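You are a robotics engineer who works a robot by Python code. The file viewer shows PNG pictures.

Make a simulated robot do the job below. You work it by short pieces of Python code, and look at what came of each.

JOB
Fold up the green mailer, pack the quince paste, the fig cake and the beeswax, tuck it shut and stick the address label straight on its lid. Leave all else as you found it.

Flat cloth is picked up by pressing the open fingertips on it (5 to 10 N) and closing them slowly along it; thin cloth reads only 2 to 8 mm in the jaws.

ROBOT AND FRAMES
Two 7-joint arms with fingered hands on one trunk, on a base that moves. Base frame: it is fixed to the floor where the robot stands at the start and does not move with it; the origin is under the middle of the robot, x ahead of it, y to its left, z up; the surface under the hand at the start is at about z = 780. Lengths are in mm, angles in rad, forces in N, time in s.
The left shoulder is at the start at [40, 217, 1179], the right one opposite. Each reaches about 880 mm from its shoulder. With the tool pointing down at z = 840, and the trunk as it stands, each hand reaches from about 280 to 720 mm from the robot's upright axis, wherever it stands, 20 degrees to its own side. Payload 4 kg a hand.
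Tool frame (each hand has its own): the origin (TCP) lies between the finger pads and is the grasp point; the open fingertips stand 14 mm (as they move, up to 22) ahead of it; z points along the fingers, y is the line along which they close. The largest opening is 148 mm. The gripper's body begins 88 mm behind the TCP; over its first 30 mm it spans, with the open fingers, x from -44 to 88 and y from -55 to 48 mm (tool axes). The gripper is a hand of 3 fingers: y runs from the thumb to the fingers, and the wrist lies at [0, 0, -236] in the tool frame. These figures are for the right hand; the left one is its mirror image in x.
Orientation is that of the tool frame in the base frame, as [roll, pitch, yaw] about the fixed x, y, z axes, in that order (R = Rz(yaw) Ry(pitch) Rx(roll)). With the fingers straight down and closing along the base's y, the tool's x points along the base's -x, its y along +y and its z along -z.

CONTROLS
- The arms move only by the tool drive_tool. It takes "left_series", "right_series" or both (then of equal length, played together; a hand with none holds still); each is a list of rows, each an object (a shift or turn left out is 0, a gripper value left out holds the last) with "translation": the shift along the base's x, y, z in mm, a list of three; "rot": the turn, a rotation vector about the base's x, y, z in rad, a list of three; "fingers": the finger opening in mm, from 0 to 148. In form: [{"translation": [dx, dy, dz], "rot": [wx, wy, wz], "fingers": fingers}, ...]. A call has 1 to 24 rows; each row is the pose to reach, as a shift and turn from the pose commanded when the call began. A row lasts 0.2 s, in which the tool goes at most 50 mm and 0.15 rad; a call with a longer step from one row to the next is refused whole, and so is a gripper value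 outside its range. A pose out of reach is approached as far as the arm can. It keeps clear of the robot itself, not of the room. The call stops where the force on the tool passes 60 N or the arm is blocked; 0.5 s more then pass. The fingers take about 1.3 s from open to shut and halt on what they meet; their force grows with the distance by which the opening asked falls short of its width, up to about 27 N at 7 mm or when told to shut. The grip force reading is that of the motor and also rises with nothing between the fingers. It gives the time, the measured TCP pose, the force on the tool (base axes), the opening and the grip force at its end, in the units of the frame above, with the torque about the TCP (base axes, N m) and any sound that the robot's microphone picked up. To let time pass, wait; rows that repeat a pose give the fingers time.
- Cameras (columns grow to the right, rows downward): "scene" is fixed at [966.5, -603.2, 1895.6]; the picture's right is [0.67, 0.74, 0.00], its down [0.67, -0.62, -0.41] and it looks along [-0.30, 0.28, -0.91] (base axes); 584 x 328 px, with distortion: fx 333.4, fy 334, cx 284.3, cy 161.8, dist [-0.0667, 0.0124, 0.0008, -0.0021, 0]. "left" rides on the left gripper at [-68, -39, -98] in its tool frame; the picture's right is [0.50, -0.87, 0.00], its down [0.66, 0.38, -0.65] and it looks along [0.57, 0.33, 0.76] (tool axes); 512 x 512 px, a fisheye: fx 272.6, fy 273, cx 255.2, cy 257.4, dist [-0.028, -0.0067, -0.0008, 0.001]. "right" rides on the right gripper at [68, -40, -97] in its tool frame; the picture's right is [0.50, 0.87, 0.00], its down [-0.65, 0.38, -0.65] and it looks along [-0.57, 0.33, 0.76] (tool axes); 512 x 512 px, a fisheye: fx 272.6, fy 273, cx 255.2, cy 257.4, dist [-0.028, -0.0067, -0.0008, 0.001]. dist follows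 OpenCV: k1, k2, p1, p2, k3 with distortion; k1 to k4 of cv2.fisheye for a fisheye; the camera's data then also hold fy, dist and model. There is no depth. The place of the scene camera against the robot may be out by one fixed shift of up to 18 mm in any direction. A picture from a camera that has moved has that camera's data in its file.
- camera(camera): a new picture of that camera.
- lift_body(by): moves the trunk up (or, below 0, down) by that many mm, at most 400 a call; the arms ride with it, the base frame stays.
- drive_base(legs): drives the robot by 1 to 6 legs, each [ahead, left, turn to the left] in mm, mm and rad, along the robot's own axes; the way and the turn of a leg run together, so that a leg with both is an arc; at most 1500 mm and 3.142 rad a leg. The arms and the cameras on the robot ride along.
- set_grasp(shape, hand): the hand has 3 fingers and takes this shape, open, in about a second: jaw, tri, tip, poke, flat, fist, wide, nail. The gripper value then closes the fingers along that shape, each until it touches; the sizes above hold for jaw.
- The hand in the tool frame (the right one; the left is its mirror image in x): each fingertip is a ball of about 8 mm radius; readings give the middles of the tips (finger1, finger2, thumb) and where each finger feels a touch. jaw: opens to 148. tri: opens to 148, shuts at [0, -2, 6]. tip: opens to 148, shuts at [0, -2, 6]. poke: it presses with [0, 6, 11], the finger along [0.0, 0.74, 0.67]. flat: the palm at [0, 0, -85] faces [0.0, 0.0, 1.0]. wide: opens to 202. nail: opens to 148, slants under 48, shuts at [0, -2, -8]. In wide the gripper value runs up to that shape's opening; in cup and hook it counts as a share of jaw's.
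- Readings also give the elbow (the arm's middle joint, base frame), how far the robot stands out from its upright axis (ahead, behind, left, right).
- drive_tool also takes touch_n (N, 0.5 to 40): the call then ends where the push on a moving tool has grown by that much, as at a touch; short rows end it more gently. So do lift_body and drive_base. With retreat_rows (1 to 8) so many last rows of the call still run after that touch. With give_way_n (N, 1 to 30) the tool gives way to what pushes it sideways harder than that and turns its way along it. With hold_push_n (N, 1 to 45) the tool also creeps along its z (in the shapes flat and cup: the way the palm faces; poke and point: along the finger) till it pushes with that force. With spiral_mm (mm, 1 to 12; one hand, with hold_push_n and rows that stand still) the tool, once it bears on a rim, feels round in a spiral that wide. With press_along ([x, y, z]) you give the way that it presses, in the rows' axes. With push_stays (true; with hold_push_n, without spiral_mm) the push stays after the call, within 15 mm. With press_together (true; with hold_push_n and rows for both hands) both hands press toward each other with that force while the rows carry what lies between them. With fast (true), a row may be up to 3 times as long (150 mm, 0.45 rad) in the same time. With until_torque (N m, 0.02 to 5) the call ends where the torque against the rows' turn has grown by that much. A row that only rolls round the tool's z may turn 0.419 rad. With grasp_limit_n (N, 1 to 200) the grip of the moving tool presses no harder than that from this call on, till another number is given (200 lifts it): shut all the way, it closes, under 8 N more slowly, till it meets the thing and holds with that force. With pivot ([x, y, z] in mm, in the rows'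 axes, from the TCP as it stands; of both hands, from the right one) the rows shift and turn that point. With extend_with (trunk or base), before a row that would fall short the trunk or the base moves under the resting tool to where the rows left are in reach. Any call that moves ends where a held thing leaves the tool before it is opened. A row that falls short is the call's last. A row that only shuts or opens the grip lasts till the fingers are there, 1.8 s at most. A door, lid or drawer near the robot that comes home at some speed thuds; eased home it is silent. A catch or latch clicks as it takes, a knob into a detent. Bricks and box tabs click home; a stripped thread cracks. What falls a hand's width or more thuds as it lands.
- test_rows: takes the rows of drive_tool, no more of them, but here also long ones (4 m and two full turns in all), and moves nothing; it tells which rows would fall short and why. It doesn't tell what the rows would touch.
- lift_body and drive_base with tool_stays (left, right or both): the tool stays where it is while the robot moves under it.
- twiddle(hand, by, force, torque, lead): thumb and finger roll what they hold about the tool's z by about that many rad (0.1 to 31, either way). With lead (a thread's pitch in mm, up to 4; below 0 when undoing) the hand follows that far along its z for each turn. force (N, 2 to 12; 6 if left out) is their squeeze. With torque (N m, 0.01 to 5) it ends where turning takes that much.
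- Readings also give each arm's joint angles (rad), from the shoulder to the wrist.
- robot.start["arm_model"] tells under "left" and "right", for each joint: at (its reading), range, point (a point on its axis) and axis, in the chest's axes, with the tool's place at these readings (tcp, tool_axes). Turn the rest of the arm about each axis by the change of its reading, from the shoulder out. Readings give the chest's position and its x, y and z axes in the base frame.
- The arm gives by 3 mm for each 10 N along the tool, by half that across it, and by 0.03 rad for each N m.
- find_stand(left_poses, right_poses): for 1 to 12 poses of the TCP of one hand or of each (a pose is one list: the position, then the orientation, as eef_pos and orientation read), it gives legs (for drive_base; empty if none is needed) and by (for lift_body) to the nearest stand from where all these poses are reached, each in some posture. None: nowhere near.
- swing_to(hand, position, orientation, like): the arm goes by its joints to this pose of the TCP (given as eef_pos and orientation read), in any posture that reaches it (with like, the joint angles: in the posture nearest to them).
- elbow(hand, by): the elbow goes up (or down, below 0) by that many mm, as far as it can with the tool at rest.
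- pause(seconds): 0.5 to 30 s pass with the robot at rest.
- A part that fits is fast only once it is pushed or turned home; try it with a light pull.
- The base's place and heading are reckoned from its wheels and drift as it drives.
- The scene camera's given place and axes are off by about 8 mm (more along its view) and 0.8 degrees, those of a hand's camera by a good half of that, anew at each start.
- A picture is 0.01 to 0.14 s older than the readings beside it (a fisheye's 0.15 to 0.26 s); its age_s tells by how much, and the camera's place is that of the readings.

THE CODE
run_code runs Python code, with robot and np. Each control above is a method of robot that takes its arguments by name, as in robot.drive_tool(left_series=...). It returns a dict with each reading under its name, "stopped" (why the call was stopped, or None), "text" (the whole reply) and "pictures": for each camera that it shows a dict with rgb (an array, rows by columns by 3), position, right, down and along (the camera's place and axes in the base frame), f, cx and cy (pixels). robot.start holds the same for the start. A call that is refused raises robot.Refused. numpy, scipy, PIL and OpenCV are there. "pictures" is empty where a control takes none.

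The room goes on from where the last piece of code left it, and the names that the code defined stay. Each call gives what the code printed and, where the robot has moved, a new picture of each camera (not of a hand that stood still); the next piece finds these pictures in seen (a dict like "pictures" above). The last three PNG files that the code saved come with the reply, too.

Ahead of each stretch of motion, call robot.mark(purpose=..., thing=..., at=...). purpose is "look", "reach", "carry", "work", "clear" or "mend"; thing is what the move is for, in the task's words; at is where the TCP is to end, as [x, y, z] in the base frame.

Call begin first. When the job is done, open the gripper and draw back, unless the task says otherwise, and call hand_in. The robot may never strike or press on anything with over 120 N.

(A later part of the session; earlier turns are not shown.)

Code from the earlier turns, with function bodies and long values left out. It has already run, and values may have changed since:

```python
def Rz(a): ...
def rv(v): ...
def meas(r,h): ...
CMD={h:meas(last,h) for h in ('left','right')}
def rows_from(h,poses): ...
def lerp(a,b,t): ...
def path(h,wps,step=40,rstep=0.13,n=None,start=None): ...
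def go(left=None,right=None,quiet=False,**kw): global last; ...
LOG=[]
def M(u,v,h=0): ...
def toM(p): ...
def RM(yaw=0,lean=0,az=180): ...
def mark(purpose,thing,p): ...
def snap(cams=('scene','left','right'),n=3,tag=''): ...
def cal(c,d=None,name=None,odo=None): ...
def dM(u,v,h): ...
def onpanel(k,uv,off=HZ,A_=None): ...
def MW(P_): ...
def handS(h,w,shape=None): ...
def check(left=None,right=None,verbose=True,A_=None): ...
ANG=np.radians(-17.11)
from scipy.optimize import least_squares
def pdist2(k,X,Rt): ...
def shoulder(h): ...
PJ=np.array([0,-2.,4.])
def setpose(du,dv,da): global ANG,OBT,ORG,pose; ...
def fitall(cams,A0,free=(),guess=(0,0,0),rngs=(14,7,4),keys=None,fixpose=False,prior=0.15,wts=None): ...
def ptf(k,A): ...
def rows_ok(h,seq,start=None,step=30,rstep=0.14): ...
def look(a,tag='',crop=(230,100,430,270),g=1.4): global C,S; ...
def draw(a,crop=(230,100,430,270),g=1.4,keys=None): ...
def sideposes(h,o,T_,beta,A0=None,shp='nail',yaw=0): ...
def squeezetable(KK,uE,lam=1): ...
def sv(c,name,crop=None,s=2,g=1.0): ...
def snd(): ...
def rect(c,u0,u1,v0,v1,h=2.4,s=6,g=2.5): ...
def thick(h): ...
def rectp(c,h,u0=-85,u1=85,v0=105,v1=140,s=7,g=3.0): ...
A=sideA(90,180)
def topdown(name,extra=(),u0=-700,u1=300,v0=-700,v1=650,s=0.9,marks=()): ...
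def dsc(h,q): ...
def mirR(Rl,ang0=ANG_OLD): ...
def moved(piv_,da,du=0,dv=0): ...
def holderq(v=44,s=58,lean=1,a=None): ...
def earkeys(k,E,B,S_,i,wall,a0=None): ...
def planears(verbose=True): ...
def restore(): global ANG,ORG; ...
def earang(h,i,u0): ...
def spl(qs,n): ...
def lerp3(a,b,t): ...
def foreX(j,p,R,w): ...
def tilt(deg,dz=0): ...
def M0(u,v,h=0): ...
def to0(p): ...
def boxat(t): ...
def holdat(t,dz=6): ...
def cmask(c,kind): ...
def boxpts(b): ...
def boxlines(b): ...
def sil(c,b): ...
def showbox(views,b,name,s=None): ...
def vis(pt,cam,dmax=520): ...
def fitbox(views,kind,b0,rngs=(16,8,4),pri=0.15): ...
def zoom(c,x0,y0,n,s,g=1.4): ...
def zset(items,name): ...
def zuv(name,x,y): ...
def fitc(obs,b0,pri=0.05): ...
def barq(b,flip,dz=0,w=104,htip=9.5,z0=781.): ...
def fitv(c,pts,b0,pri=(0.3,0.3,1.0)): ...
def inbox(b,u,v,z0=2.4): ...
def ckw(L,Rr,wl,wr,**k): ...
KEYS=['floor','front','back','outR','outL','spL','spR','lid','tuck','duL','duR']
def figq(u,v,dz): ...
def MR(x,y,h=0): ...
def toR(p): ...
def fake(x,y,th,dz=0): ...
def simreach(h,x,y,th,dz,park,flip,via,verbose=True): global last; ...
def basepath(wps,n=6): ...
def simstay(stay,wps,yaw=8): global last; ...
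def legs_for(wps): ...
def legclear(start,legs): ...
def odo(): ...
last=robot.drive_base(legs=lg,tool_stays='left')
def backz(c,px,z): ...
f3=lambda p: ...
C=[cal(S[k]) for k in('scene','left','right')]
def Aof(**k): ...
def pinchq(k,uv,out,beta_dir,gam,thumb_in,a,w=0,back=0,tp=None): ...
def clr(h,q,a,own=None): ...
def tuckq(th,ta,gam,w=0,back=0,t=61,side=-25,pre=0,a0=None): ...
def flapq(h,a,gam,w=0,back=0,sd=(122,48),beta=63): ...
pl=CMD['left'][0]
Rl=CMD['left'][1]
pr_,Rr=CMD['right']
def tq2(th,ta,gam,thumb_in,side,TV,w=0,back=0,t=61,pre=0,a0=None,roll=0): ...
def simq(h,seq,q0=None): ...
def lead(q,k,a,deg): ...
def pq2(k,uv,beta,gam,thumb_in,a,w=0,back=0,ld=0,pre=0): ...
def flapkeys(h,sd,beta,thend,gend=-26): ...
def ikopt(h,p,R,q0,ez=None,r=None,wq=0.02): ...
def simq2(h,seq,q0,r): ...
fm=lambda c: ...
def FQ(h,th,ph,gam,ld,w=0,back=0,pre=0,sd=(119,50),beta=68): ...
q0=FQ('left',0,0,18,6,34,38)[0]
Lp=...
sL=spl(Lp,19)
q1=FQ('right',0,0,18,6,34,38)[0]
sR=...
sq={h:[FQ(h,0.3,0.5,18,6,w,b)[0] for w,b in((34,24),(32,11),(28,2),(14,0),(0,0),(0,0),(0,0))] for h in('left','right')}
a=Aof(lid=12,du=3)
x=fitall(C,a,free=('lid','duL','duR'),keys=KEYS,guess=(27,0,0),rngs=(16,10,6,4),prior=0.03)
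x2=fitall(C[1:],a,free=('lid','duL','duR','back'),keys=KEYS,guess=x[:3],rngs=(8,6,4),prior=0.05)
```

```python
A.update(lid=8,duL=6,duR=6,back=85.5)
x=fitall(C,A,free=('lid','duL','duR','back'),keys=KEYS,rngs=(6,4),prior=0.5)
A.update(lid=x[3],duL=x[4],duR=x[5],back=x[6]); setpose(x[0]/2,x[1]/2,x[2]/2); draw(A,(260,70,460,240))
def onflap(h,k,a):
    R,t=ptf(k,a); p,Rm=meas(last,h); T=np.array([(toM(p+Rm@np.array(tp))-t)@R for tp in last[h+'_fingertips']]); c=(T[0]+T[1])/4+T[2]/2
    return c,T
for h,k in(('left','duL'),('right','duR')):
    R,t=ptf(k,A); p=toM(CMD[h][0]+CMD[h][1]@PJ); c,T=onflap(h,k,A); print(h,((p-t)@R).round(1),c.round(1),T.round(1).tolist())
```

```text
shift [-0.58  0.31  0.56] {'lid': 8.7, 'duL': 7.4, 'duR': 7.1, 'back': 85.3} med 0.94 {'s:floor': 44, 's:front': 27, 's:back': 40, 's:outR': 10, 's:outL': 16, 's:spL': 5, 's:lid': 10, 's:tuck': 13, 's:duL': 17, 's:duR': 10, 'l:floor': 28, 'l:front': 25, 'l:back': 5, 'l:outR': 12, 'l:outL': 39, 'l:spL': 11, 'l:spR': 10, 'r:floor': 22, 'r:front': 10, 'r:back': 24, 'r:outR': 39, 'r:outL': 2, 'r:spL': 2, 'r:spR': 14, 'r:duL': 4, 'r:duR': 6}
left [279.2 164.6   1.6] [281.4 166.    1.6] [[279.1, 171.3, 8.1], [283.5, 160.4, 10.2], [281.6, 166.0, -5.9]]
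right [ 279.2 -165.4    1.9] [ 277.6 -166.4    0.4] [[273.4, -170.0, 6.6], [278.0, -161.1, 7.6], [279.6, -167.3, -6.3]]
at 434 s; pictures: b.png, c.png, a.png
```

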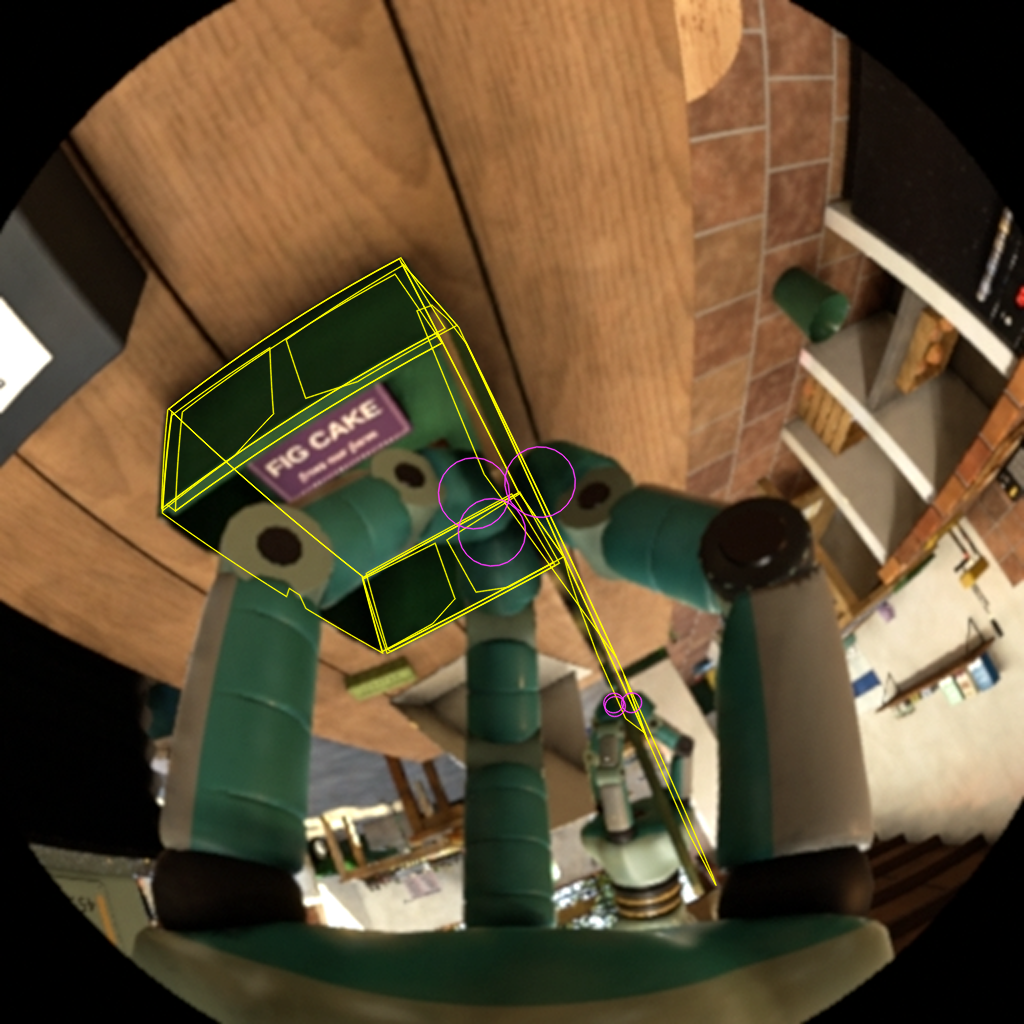

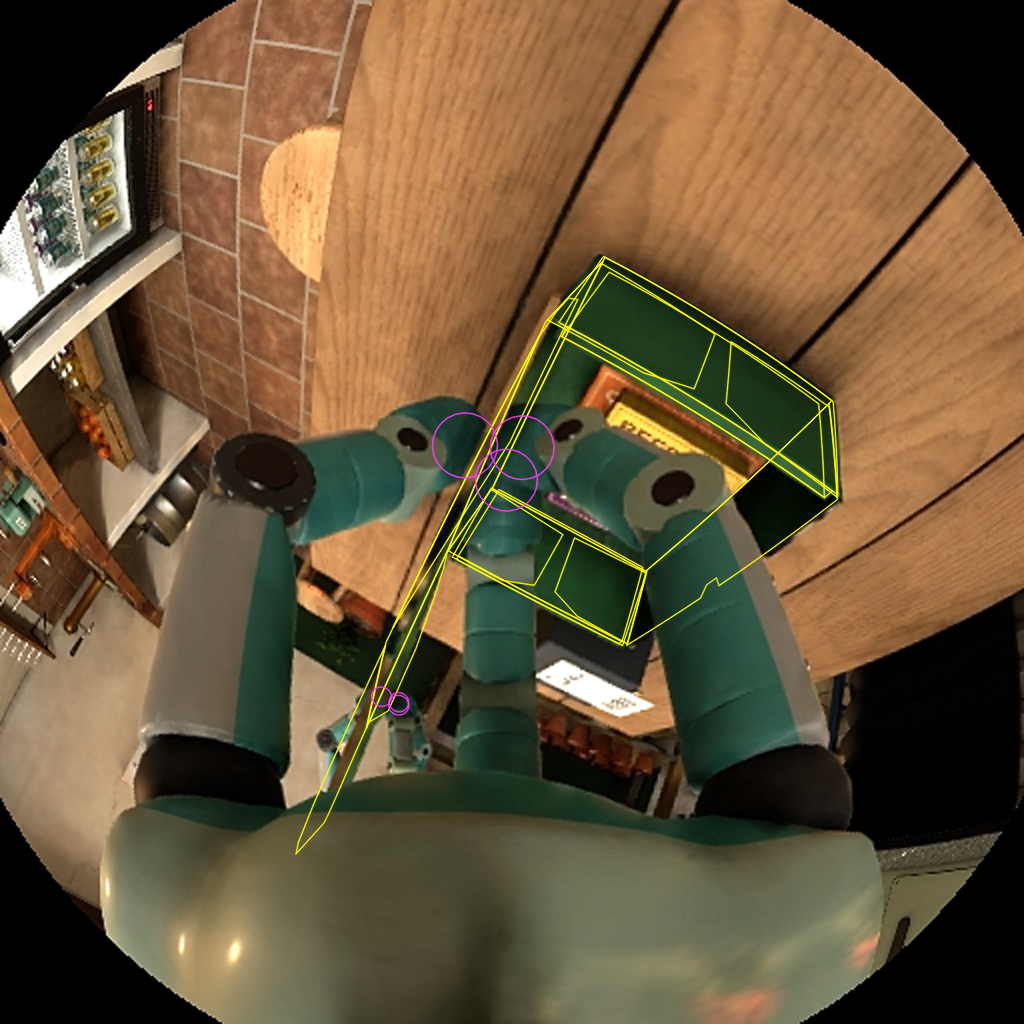

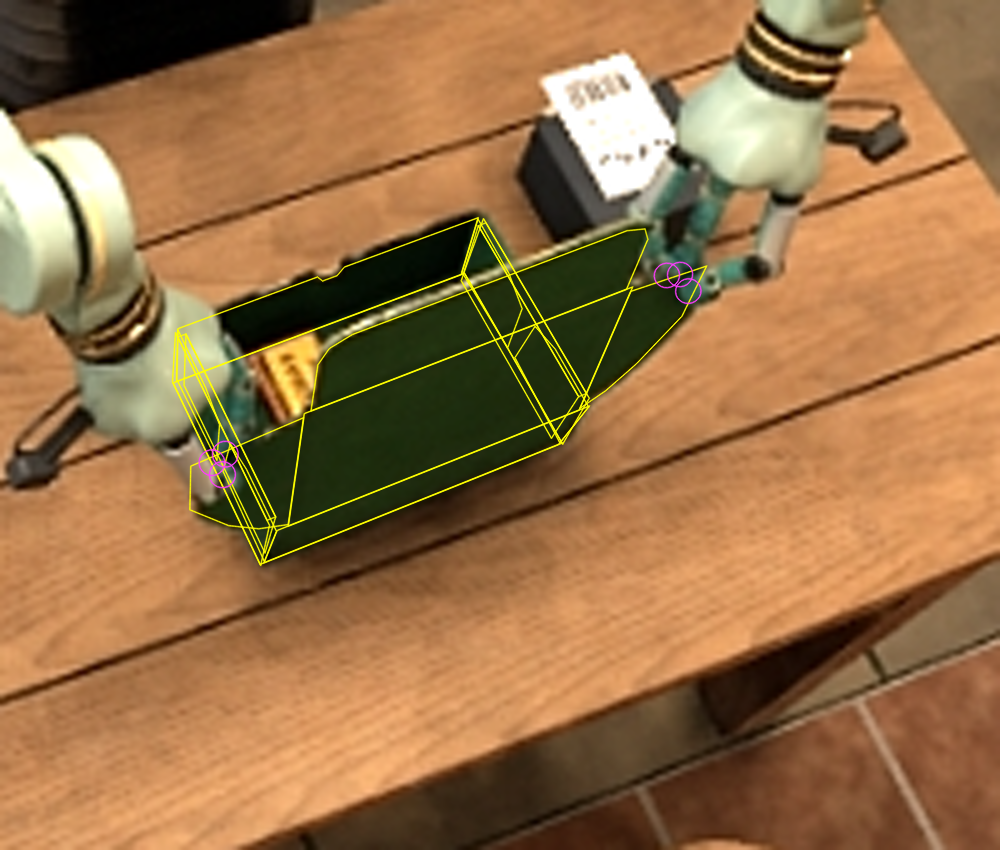

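```python
def straddle(h,keys,x0=None,reach=612,verbose=True,dA=30,w0=None):
    """keys: (a, gapA, gapB, sA, sB). f0 on the flap's outer face, f1 on the lid's outer face."""
    sg=1 if h=='left' else -1; k='duL' if sg>0 else 'duR'; n=len(keys); sh=shoulder(h); nm=np.array(handS(h,40,'jaw')[1])
    i0=np.where(nm=='f0.2')[0]; i1=np.where(nm=='f1.2')[0]
    R0=Rz(-ANG)@RM(139 if sg>0 else 41,16,sg*100)
    # the finger that is toward the robot goes on the flap
    iA,iB=(i0,i1) if (R0@handS(h,40,'jaw')[0][i0[-1],:3])[0]<(R0@handS(h,40,'jaw')[0][i1[-1],:3])[0] else (i1,i0)
    TF=[{kk:ptf(kk,q[0]) for kk in('lid','tuck',k,'outL' if sg>0 else 'outR','back','front')} for q in keys]
    mg=np.full(len(nm),5.); mA=mg.copy(); mA[iA]=[2,1,0.3,-9]; mA[iA[0]-2:iA[0]]=[4,3]; mB=mg.copy(); mB[iB]=[2,1,0.3,-9]; mB[iB[0]-2:iB[0]]=[4,3]
    def pose(x): return x[:3]*100,rv(x[3:6])@R0,x[6]*100
    def res(j,x):
        a,gA,gB,sA,sB=keys[j]; p,R,w=pose(x); Sx=handS(h,w,'jaw')[0]; X=p+Sx[:,:3]@R.T; r=Sx[:,3]
        Ra,ta=TF[j][k]; Rb,tb=TF[j]['lid']; ca=(X[iA[-1]]-ta)@Ra; cb=(X[iB[-1]]-tb)@Rb
        o=[3*(ca[2]+8+gA),3*(cb[2]+8+gB),0.5*(ca[0]-159.5-sA),0.5*(cb[0]-159.5-sB),0.7*(sg*ca[1]-114.5-dA),0.3*(114.5-sg*cb[1]-17)]
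        for kk in TF[j]:
            m=mA if kk==k else mB if kk=='lid' else mg
            o.append(np.sqrt((np.maximum(m-(pdist2(kk,X,TF[j][kk])-r),0)**2).sum()+1e-9))
        o.append(0.5*max(np.linalg.norm(p-236*R[:,2]-sh)-reach,0)); o+=list(x[3:6]*4)
        return np.array(o)
    if x0 is None: x0=np.array([np.r_[onpanel('lid',(159.5+q[4],sg*118),-3,q[0])/100,0,0,0,0.42] for q in keys])
    def sm(X): D=np.diff(X[:,3:7],axis=0); return np.r_[(D*[14,14,14,60]).ravel(),(np.diff(D,axis=0)*15).ravel()]
    def F(x): X=x.reshape(n,7); return np.concatenate([res(j,X[j]) for j in range(n)]+[sm(X)])
    def J(x):
        X=x.reshape(n,7); r0=[res(j,X[j]) for j in range(n)]; s0=sm(X); L=np.r_[0,np.cumsum([len(a) for a in r0])]; Jm=np.zeros((L[-1]+len(s0),7*n))
        for j in range(n):
            for c in range(7):
                Y=X.copy(); Y[j,c]+=1e-3; Jm[L[j]:L[j+1],7*j+c]=(res(j,Y[j])-r0[j])/1e-3; Jm[L[-1]:,7*j+c]=(sm(Y)-s0)/1e-3
        return Jm
    s=least_squares(F,x0.ravel(),jac=J,max_nfev=40); X=s.x.reshape(n,7); out=[]
    for j in range(n):
        p,R,w=pose(X[j]); out.append((MW(p),Rz(ANG)@R,w))
        if verbose: print(' ',round(keys[j][0]['lid']),round(keys[j][0][k]),p.round(),(-R[:,2]).round(2),'w %.0f'%w,'reach %.0f'%np.linalg.norm(p-236*R[:,2]-sh),res(j,X[j])[:12].round(1).tolist())
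    return out,X,(nm[iA[0]],nm[iB[0]])
import time
def skeys(th0=3,ph0=70):
    K=[(Aof(lid=th0,du=ph0,tuck=56),2,3,134,134),(Aof(lid=th0+2,du=84,tuck=56),0,0,133,133),(Aof(lid=12,du=94,tuck=56),0,0,132,132),(Aof(lid=25,du=94,tuck=56),0,0,130,130),(Aof(lid=40,du=94,tuck=56),0,0,129,129),(Aof(lid=54,du=93,tuck=56),0,0,128,128)]
    return K
t0=time.time()
for h in('left','right'):
    o,X,f=straddle(h,skeys()); print(h,f,time.time()-t0)
    Q,E,m=simq(h,path(h,[o[0]])+rows_ok(h,o[1:],start=o[0])); print(E.max().round(),m.round(2),Q[-1].round(2))
```

```text
3 70 [ 92. 134. 220.] [-0.1   0.15  0.98] w 39 reach 614 [0.3, -1.5, -1.9, 2.5, 0.2, -3.7, 0.0, 2.7, 0.8, 0.0, 0.0, 0.0]
  5 84 [ 83. 128. 217.] [-0.05  0.2   0.98] w 39 reach 615 [0.0, -2.1, -2.0, 1.2, 0.3, -1.9, 0.8, 3.7, 0.4, 0.0, 0.0, 0.0]
  12 94 [ 66. 122. 213.] [-0.06  0.25  0.97] w 40 reach 596 [0.0, -0.3, -0.9, 0.7, -0.1, -0.2, 0.0, 0.8, 0.0, 0.0, 0.0, 0.0]
  25 94 [ 39. 122. 202.] [-0.14  0.32  0.94] w 40 reach 545 [-0.0, 0.0, -0.0, 0.0, -0.1, 0.0, 0.0, 0.0, 0.0, 0.0, 0.0, 0.0]
  40 94 [ 11. 122. 183.] [-0.24  0.4   0.88] w 40 reach 489 [-0.0, 0.0, 0.7, -0.7, -0.2, 0.2, 0.0, 0.0, 0.0, 0.0, 0.0, 0.0]
  54 93 [-10. 122. 159.] [-0.32  0.48  0.82] w 40 reach 445 [-0.0, 0.1, 1.4, -1.4, -0.2, 0.1, 0.0, 0.0, 0.0, 0.0, 0.0, 0.0]
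left (np.str_('f0.2'), np.str_('f1.2')) 2.921339988708496
0.0 [1.26 0.69 1.22 0.68 0.57 0.76 1.65] [ 1.21  0.71 -0.94  1.83 -2.29  1.68  1.35]
  3 70 [  91. -135.  222.] [-0.17 -0.13  0.98] w 40 reach 615 [0.1, -2.5, -1.9, 3.6, 0.2, -3.9, 0.0, 3.6, 1.8, 0.0, 0.0, 0.0]
  5 84 [  82. -129.  218.] [-0.12 -0.18  0.98] w 39 reach 616 [-0.2, -3.2, -2.1, 2.3, 0.4, -2.3, 1.5, 5.0, 1.0, 0.0, 0.0, 0.0]
  12 94 [  66. -123.  213.] [-0.09 -0.23  0.97] w 39 reach 607 [0.1, -0.5, -1.2, 0.7, 0.1, -0.5, 0.0, 1.2, 0.0, 0.0, 0.0, 0.0]
  25 94 [  38. -122.  202.] [-0.15 -0.31  0.94] w 40 reach 560 [0.0, -0.0, -0.0, 0.0, 0.0, -0.1, 0.0, 0.0, 0.0, 0.0, 0.0, 0.0]
  40 94 [  11. -122.  183.] [-0.25 -0.39  0.89] w 40 reach 506 [-0.0, 0.0, 0.7, -0.7, -0.2, 0.2, 0.0, 0.0, 0.0, 0.0, 0.0, 0.0]
  54 93 [ -10. -122.  159.] [-0.33 -0.47  0.82] w 40 reach 464 [-0.0, 0.1, 1.4, -1.4, -0.3, 0.0, 0.0, 0.0, 0.0, 0.0, 0.0, 0.0]
right (np.str_('f0.2'), np.str_('f1.2')) 6.055046558380127
0.0 [0.95 0.58 0.36 0.77 1.43 1.3  1.51] [ 1.98  0.67 -2.11  1.75 -1.43  0.75  1.5 ]
at 434 s; pictures: none, as the robot has not moved
```

```python
def FQ2(h,th,ph,gam,ld,du=0,w=0,back=0,pre=0):
    q,a=FQ(h,th,ph,gam,ld,w,back,pre,sd=(119.7,50.5)); return (q[0]+dM(du,0,0),q[1],q[2])
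K1=[(10,20,9,10,0),(9,34,6,8,-2),(9,50,3,5,-4)]
K2=[(8,72,-3,1,-9),(7,100,-8,-3,-14)]
sq={h:rows_ok(h,[FQ2(h,*k) for k in K1]) for h in('left','right')}
s2={h:rows_ok(h,[FQ2(h,*k) for k in K2],start=sq[h][-1]) for h in('left','right')}
print(len(sq['left']),len(sq['right']),len(s2['left']),len(s2['right']))
print(robot.test_rows(left_series=rows_from('left',sq['left']+s2['left']),right_series=rows_from('right',sq['right']+s2['right']))['text'][:200])
for h in sq: Q,E,m=simq(h,sq[h]+s2[h]); print(E.max().round(),m.round(2),Q[-1].round(2))
mark('work','dust flaps of the green mailer',s2['left'][-1][0])
r=go(sq['left'],sq['right'])
a=Aof(lid=9,du=50); look(a,'fl50')
x=fitall(C,a,free=('lid','duL','duR'),keys=KEYS,guess=(-3,0,0),rngs=(10,6,4),prior=0.1)
```

```text
7 7 6 6
every row is in reach
left fingertips at the last pose, as now bent (base frame): [[740.0, -20.0, 980.0], [748.0, -24.0, 986.0], [749.0, -8.0, 980.0]]
right fingertips at the last pose, as now bent (b
0.0 [1.44 0.89 1.37 0.78 0.14 0.72 0.92] [ 1.48  0.49 -1.13  1.73 -2.72  2.14  2.08]
0.0 [0.79 0.77 0.34 0.85 1.2  1.77 0.45] [ 2.17  0.37 -2.22  1.67 -1.66  1.01  2.55]
t 435.5 stopped: None
  left [772.8, 18.7, 981.2] [-3.043, -0.453, -0.96] F [2.1, 2.9, 0.5] T [0.0, 0.01, 0.01] w 14.5 g 19.3
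  right [675.6, -260.8, 981.0] [-3.05, 0.443, -2.853] F [-1.3, -3.7, 0.2] T [0.01, 0.01, 0.01] w 6.1 g 19.5
  | left_touch: [-, -, [-1.2, -5.6, 3.5]]
  | right_touch: [-, -, [1.2, -7.7, 4.0]]
  | left joints allow a turn about the tool's z of: [4.712, -1.745]
  | right joints allow a turn about the tool's z of: [1.222, -4.538]
  | stops so far: 2
shift [-1.33  0.35  0.45] {'lid': 11.8, 'duL': 50.0, 'duR': 43.6} med 1.00 {'s:floor': 48, 's:front': 26, 's:back': 43, 's:outR': 22, 's:outL': 17, 's:spL': 4, 's:lid': 25, 's:tuck': 26, 's:duR': 14, 'l:floor': 26, 'l:front': 38, 'l:back': 5, 'l:outR': 13, 'l:outL': 40, 'l:spL': 10, 'l:spR': 7, 'l:lid': 11, 'l:tuck': 10, 'r:floor': 24, 'r:front': 25, 'r:outR': 43, 'r:spL': 3, 'r:spR': 12, 'r:lid': 5, 'r:tuck': 7}
at 436 s; pictures: scene, right, left, b.png, c.png, a.png
```

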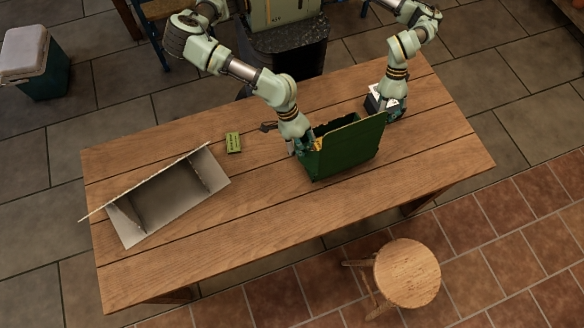

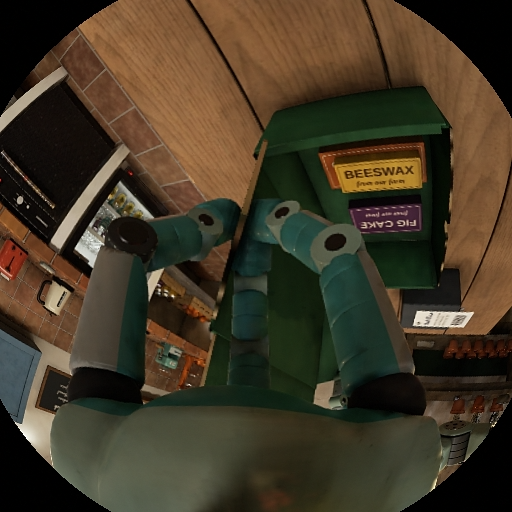

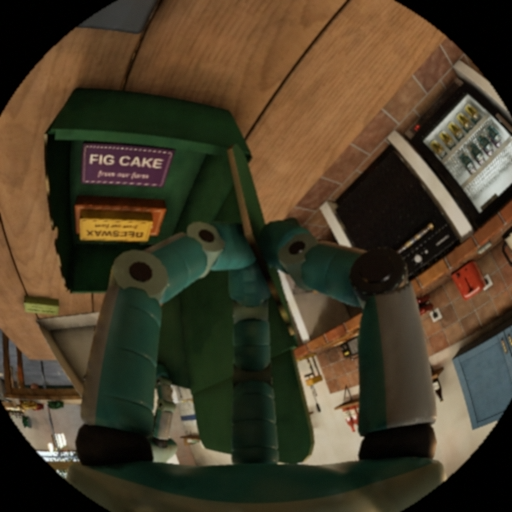

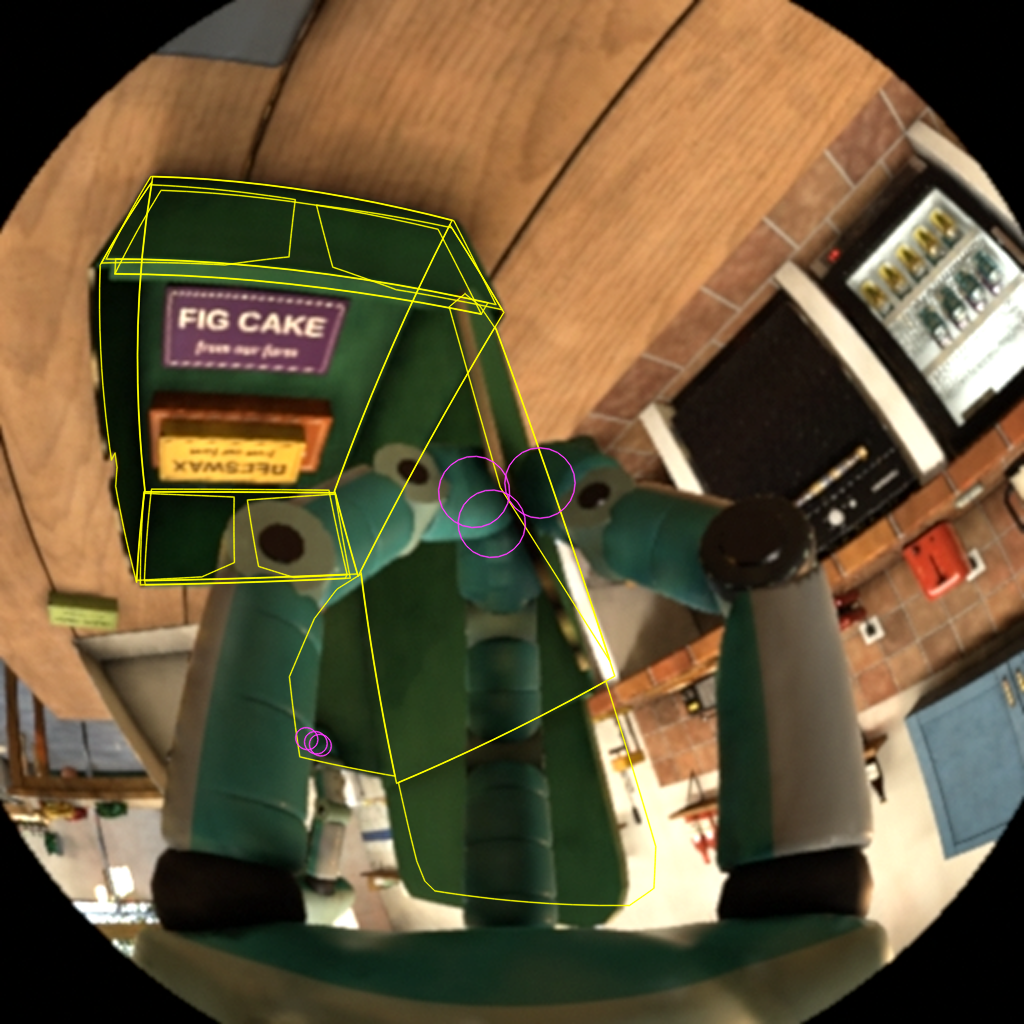

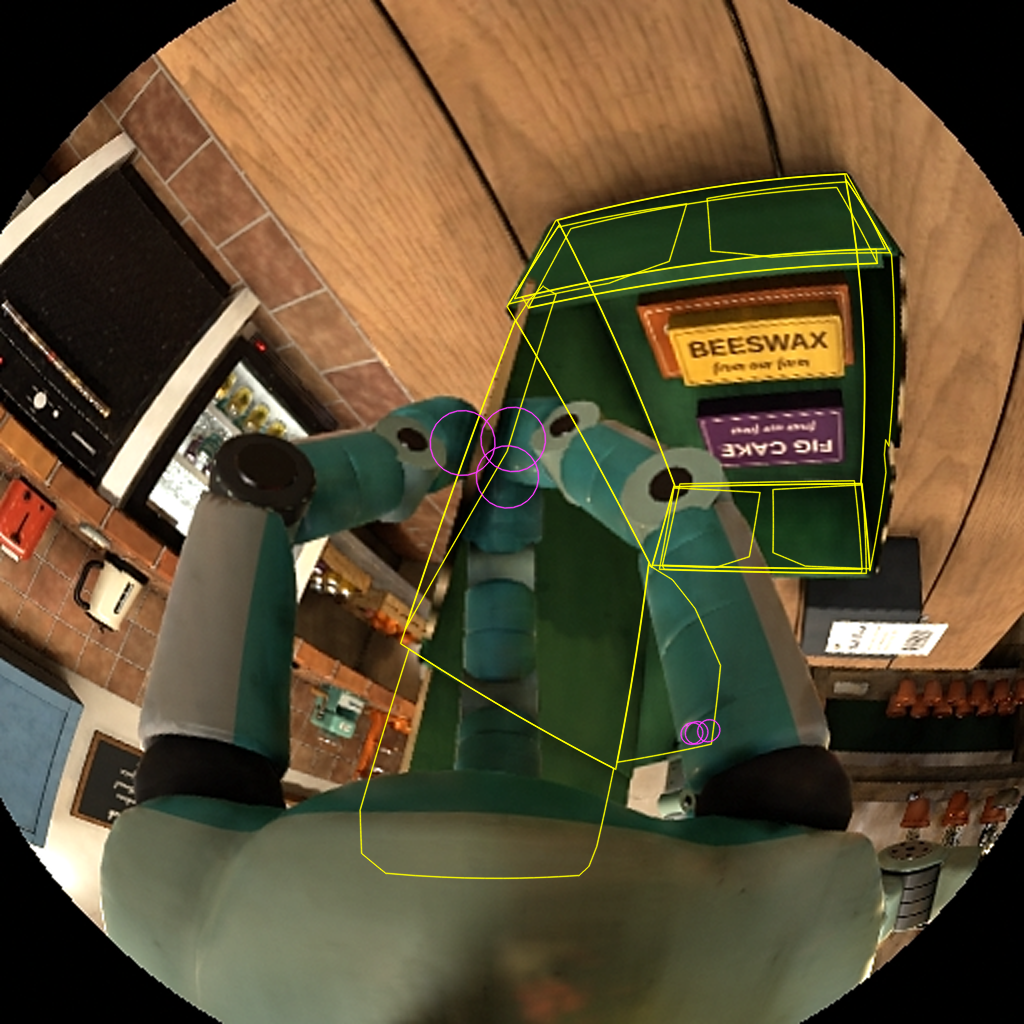

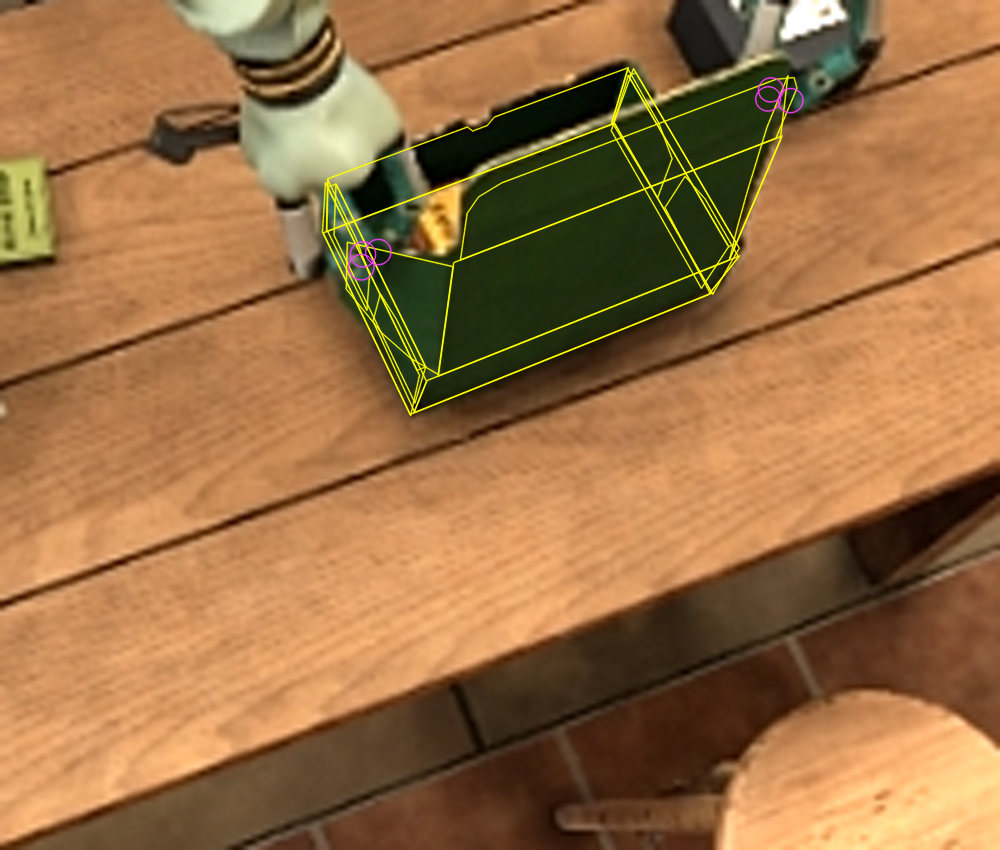

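```python
a=Aof(lid=12,duL=45,duR=44)
x=fitall(C[1:],a,free=('front','back','lid'),keys=KEYS,guess=(-1.3,0.3,0.4),rngs=(6,4,3),prior=0.1)
x=fitall(C[:1],a,free=('front','back','lid'),keys=KEYS,guess=(-1.3,0.3,0.4),rngs=(6,4,3),prior=0.1)
for L in LOG[-8:]:
    if L['tag'] in('flpre','flpin','ret2'):
        cs=[cal(L[k]) for k in('left','right')]
        print(L['tag']); fitall(cs,a,free=('front',),keys=['floor','front','outL','outR','spL','spR'],guess=(-20 if L['tag']!='flpin' else 0,0,0),rngs=(7,4,3),prior=0.05)
sv(C[2],'fl50r.png',crop=(240,60,480,320),s=4,g=2.5); sv(C[1],'fl50l.png',crop=(20,60,280,320),s=4,g=2.5)
```

```text
shift [-0.15  0.16 -0.04] {'front': 84.7, 'back': 84.5, 'lid': 13.6} med 0.63 {'l:floor': 24, 'l:front': 26, 'l:back': 7, 'l:outR': 10, 'l:outL': 41, 'l:spR': 7, 'l:lid': 12, 'l:tuck': 10, 'r:floor': 23, 'r:front': 30, 'r:back': 2, 'r:outR': 41, 'r:outL': 1, 'r:spL': 3, 'r:spR': 5, 'r:lid': 5, 'r:tuck': 6}
shift [-0.64  0.53  0.97] {'front': 87.4, 'back': 87.9, 'lid': 8.1} med 0.66 {'s:floor': 47, 's:front': 27, 's:back': 44, 's:outR': 22, 's:outL': 17, 's:spL': 4, 's:lid': 24, 's:tuck': 26, 's:duR': 14}
ret2
shift [-21.22   1.72   2.29] {'front': 85.9} med 0.61 {'l:front': 1, 'l:outL': 5, 'l:outR': 5, 'l:spL': 10, 'l:spR': 9, 'r:floor': 10, 'r:front': 22, 'r:outR': 9}
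flpre
shift [-18.4   -0.74   0.08] {'front': 84.9} med 0.59 {'l:floor': 24, 'l:front': 18, 'l:outL': 41, 'l:outR': 13, 'l:spL': 11, 'l:spR': 14, 'r:floor': 23, 'r:front': 18, 'r:outR': 41, 'r:spR': 7}
flpin
shift [ 1.93 -0.23  0.4 ] {'front': 84.1} med 0.66 {'l:floor': 23, 'l:front': 11, 'l:outL': 37, 'l:outR': 11, 'l:spL': 10, 'l:spR': 11, 'r:floor': 23, 'r:front': 10, 'r:outL': 2, 'r:outR': 44, 'r:spL': 2, 'r:spR': 14}
at 436 s; pictures: fl50r.png, fl50l.png
```

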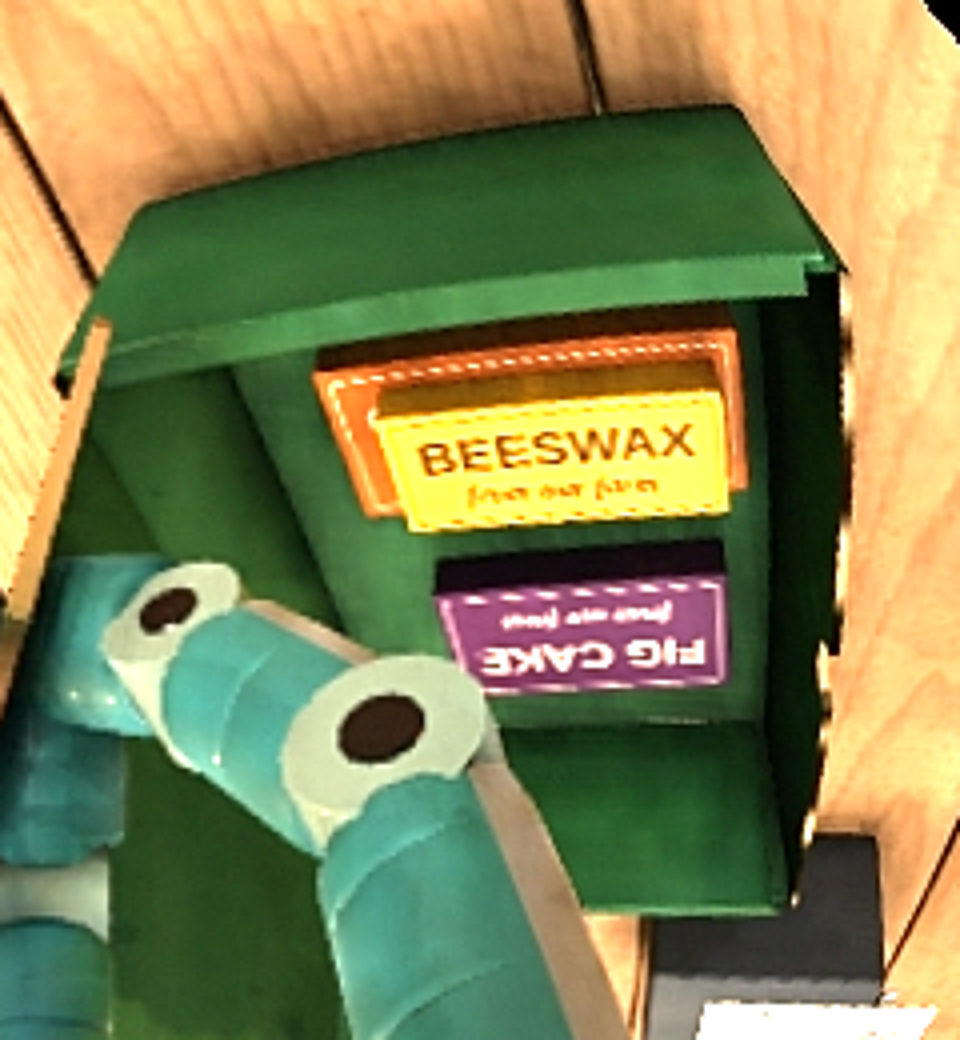

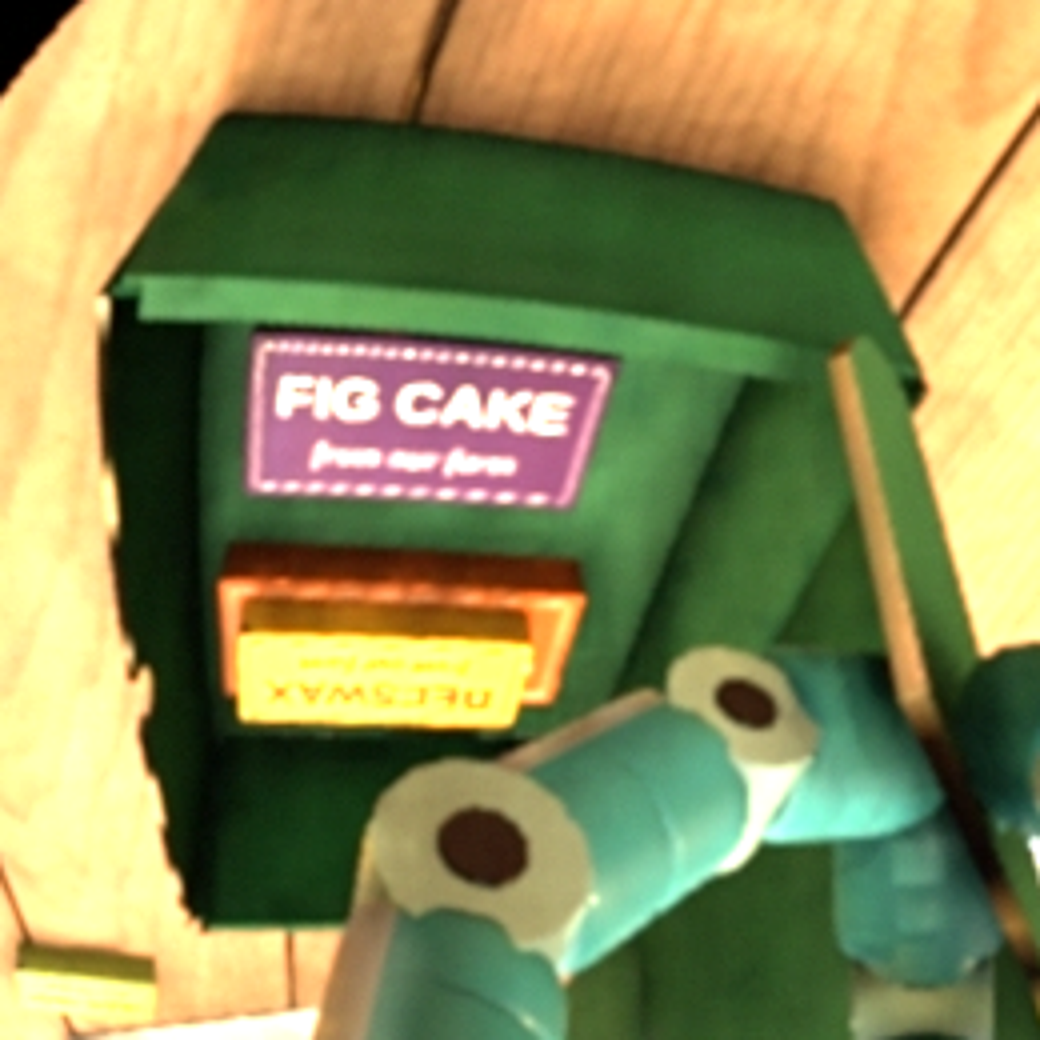

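```python
A.update(front=84.8,back=85.0)
K2=[(9,72,-3,1,-8),(8,102,-8,-3,-12)]
s2={h:rows_ok(h,[FQ2(h,*k) for k in K2]) for h in('left','right')}
s3={h:[FQ2(h,8,102,-8,-3,-12)]+rows_ok(h,[FQ2(h,7,88,-6,0,-12,w=6),FQ2(h,6,76,-4,4,-12,w=18),FQ2(h,6,71,-3,6,-12,w=28,back=4),FQ2(h,6,70,-3,6,-12,w=32,back=18),FQ2(h,6,69,-3,6,-12,w=36,back=42)],start=s2[h][-1]) for h in('left','right')}
print([len(s2[h]) for h in s2],[len(s3[h]) for h in s3])
mark('work','dust flaps of the green mailer',s2['left'][-1][0])
r=go(s2['left'],s2['right'])
S1=snap(cams=('left','right'),n=1,tag='fl100')
if not r['stopped']:
    mark('clear','dust flaps of the green mailer',s3['left'][-1][0])
    r=go(s3['left'][1:],s3['right'][1:])
a=Aof(lid=5,du=68); look(a,'flrel')
x=fitall(C,a,free=('lid','duL','duR'),keys=KEYS,guess=(-6,0,0),rngs=(12,8,4),prior=0.1)
x2=fitall(C[1:],a,free=('lid','duL','duR'),keys=KEYS,guess=(-6,0,0),rngs=(12,8,4),prior=0.1)
```

```text
[7, 7] [7, 7]
t 437.6 stopped: None
  left [744.3, -17.6, 983.8] [2.998, -0.437, -0.168] F [2.2, 2.9, 1.3] T [0.04, -0.02, 0.06] w 13.9 g 19.8
  right [677.1, -214.2, 981.8] [2.992, 0.439, 2.637] F [-0.6, -1.8, 0.0] T [0.0, 0.02, -0.04] w 6.1 g 20.3
  | left_touch: [-, -, [-0.1, -5.7, 3.7]]
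  | right_touch: [-, -, [0.3, -6.6, 4.1]]
  | left joints allow a turn about the tool's z of: [5.76, -0.873]
  | right joints allow a turn about the tool's z of: [0.349, -5.585]
  | stops so far: 2
t 439.4 stopped: None
  left [748.0, 16.3, 1023.3] [3.095, -0.401, -0.601] F [-0.4, 0.3, -0.9] T [-0.02, 0.0, 0.04] w 35.6 g 0.0
  right [657.1, -244.7, 1023.9] [3.091, 0.4, 3.071] F [0.7, 0.0, 0.2] T [0.01, 0.01, 0.0] w 35.0 g 0.0
  | left joints allow a turn about the tool's z of: [5.061, -1.571]
  | right joints allow a turn about the tool's z of: [1.047, -4.887]
  | stops so far: 2
shift [-7.3  -0.68  0.81] {'lid': 5.5, 'duL': 66.5, 'duR': 63.9} med 0.91 {'s:floor': 54, 's:front': 33, 's:back': 40, 's:outR': 26, 's:outL': 21, 's:spL': 9, 's:lid': 21, 's:tuck': 31, 's:duL': 23, 's:duR': 7, 'l:floor': 26, 'l:back': 3, 'l:outR': 18, 'l:outL': 36, 'l:spL': 1, 'l:spR': 16, 'l:lid': 15, 'l:tuck': 14, 'l:duR': 2, 'r:floor': 28, 'r:front': 11, 'r:back': 1, 'r:outR': 45, 'r:outL': 6, 'r:spL': 5, 'r:lid': 22, 'r:tuck': 19, 'r:duL': 8}
shift [-10.67  -1.13   1.05] {'lid': 4.6, 'duL': 87.4, 'duR': 64.5} med 0.71 {'l:floor': 33, 'l:outR': 16, 'l:outL': 29, 'l:spL': 1, 'l:spR': 16, 'l:lid': 2, 'l:tuck': 15, 'l:duL': 14, 'l:duR': 2, 'r:floor': 46, 'r:front': 10, 'r:back': 1, 'r:outR': 38, 'r:outL': 11, 'r:spL': 4, 'r:lid': 23, 'r:tuck': 19, 'r:duL': 9, 'r:duR': 1}
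at 439 s; pictures: scene, right, left, b.png, c.png, a.png
```

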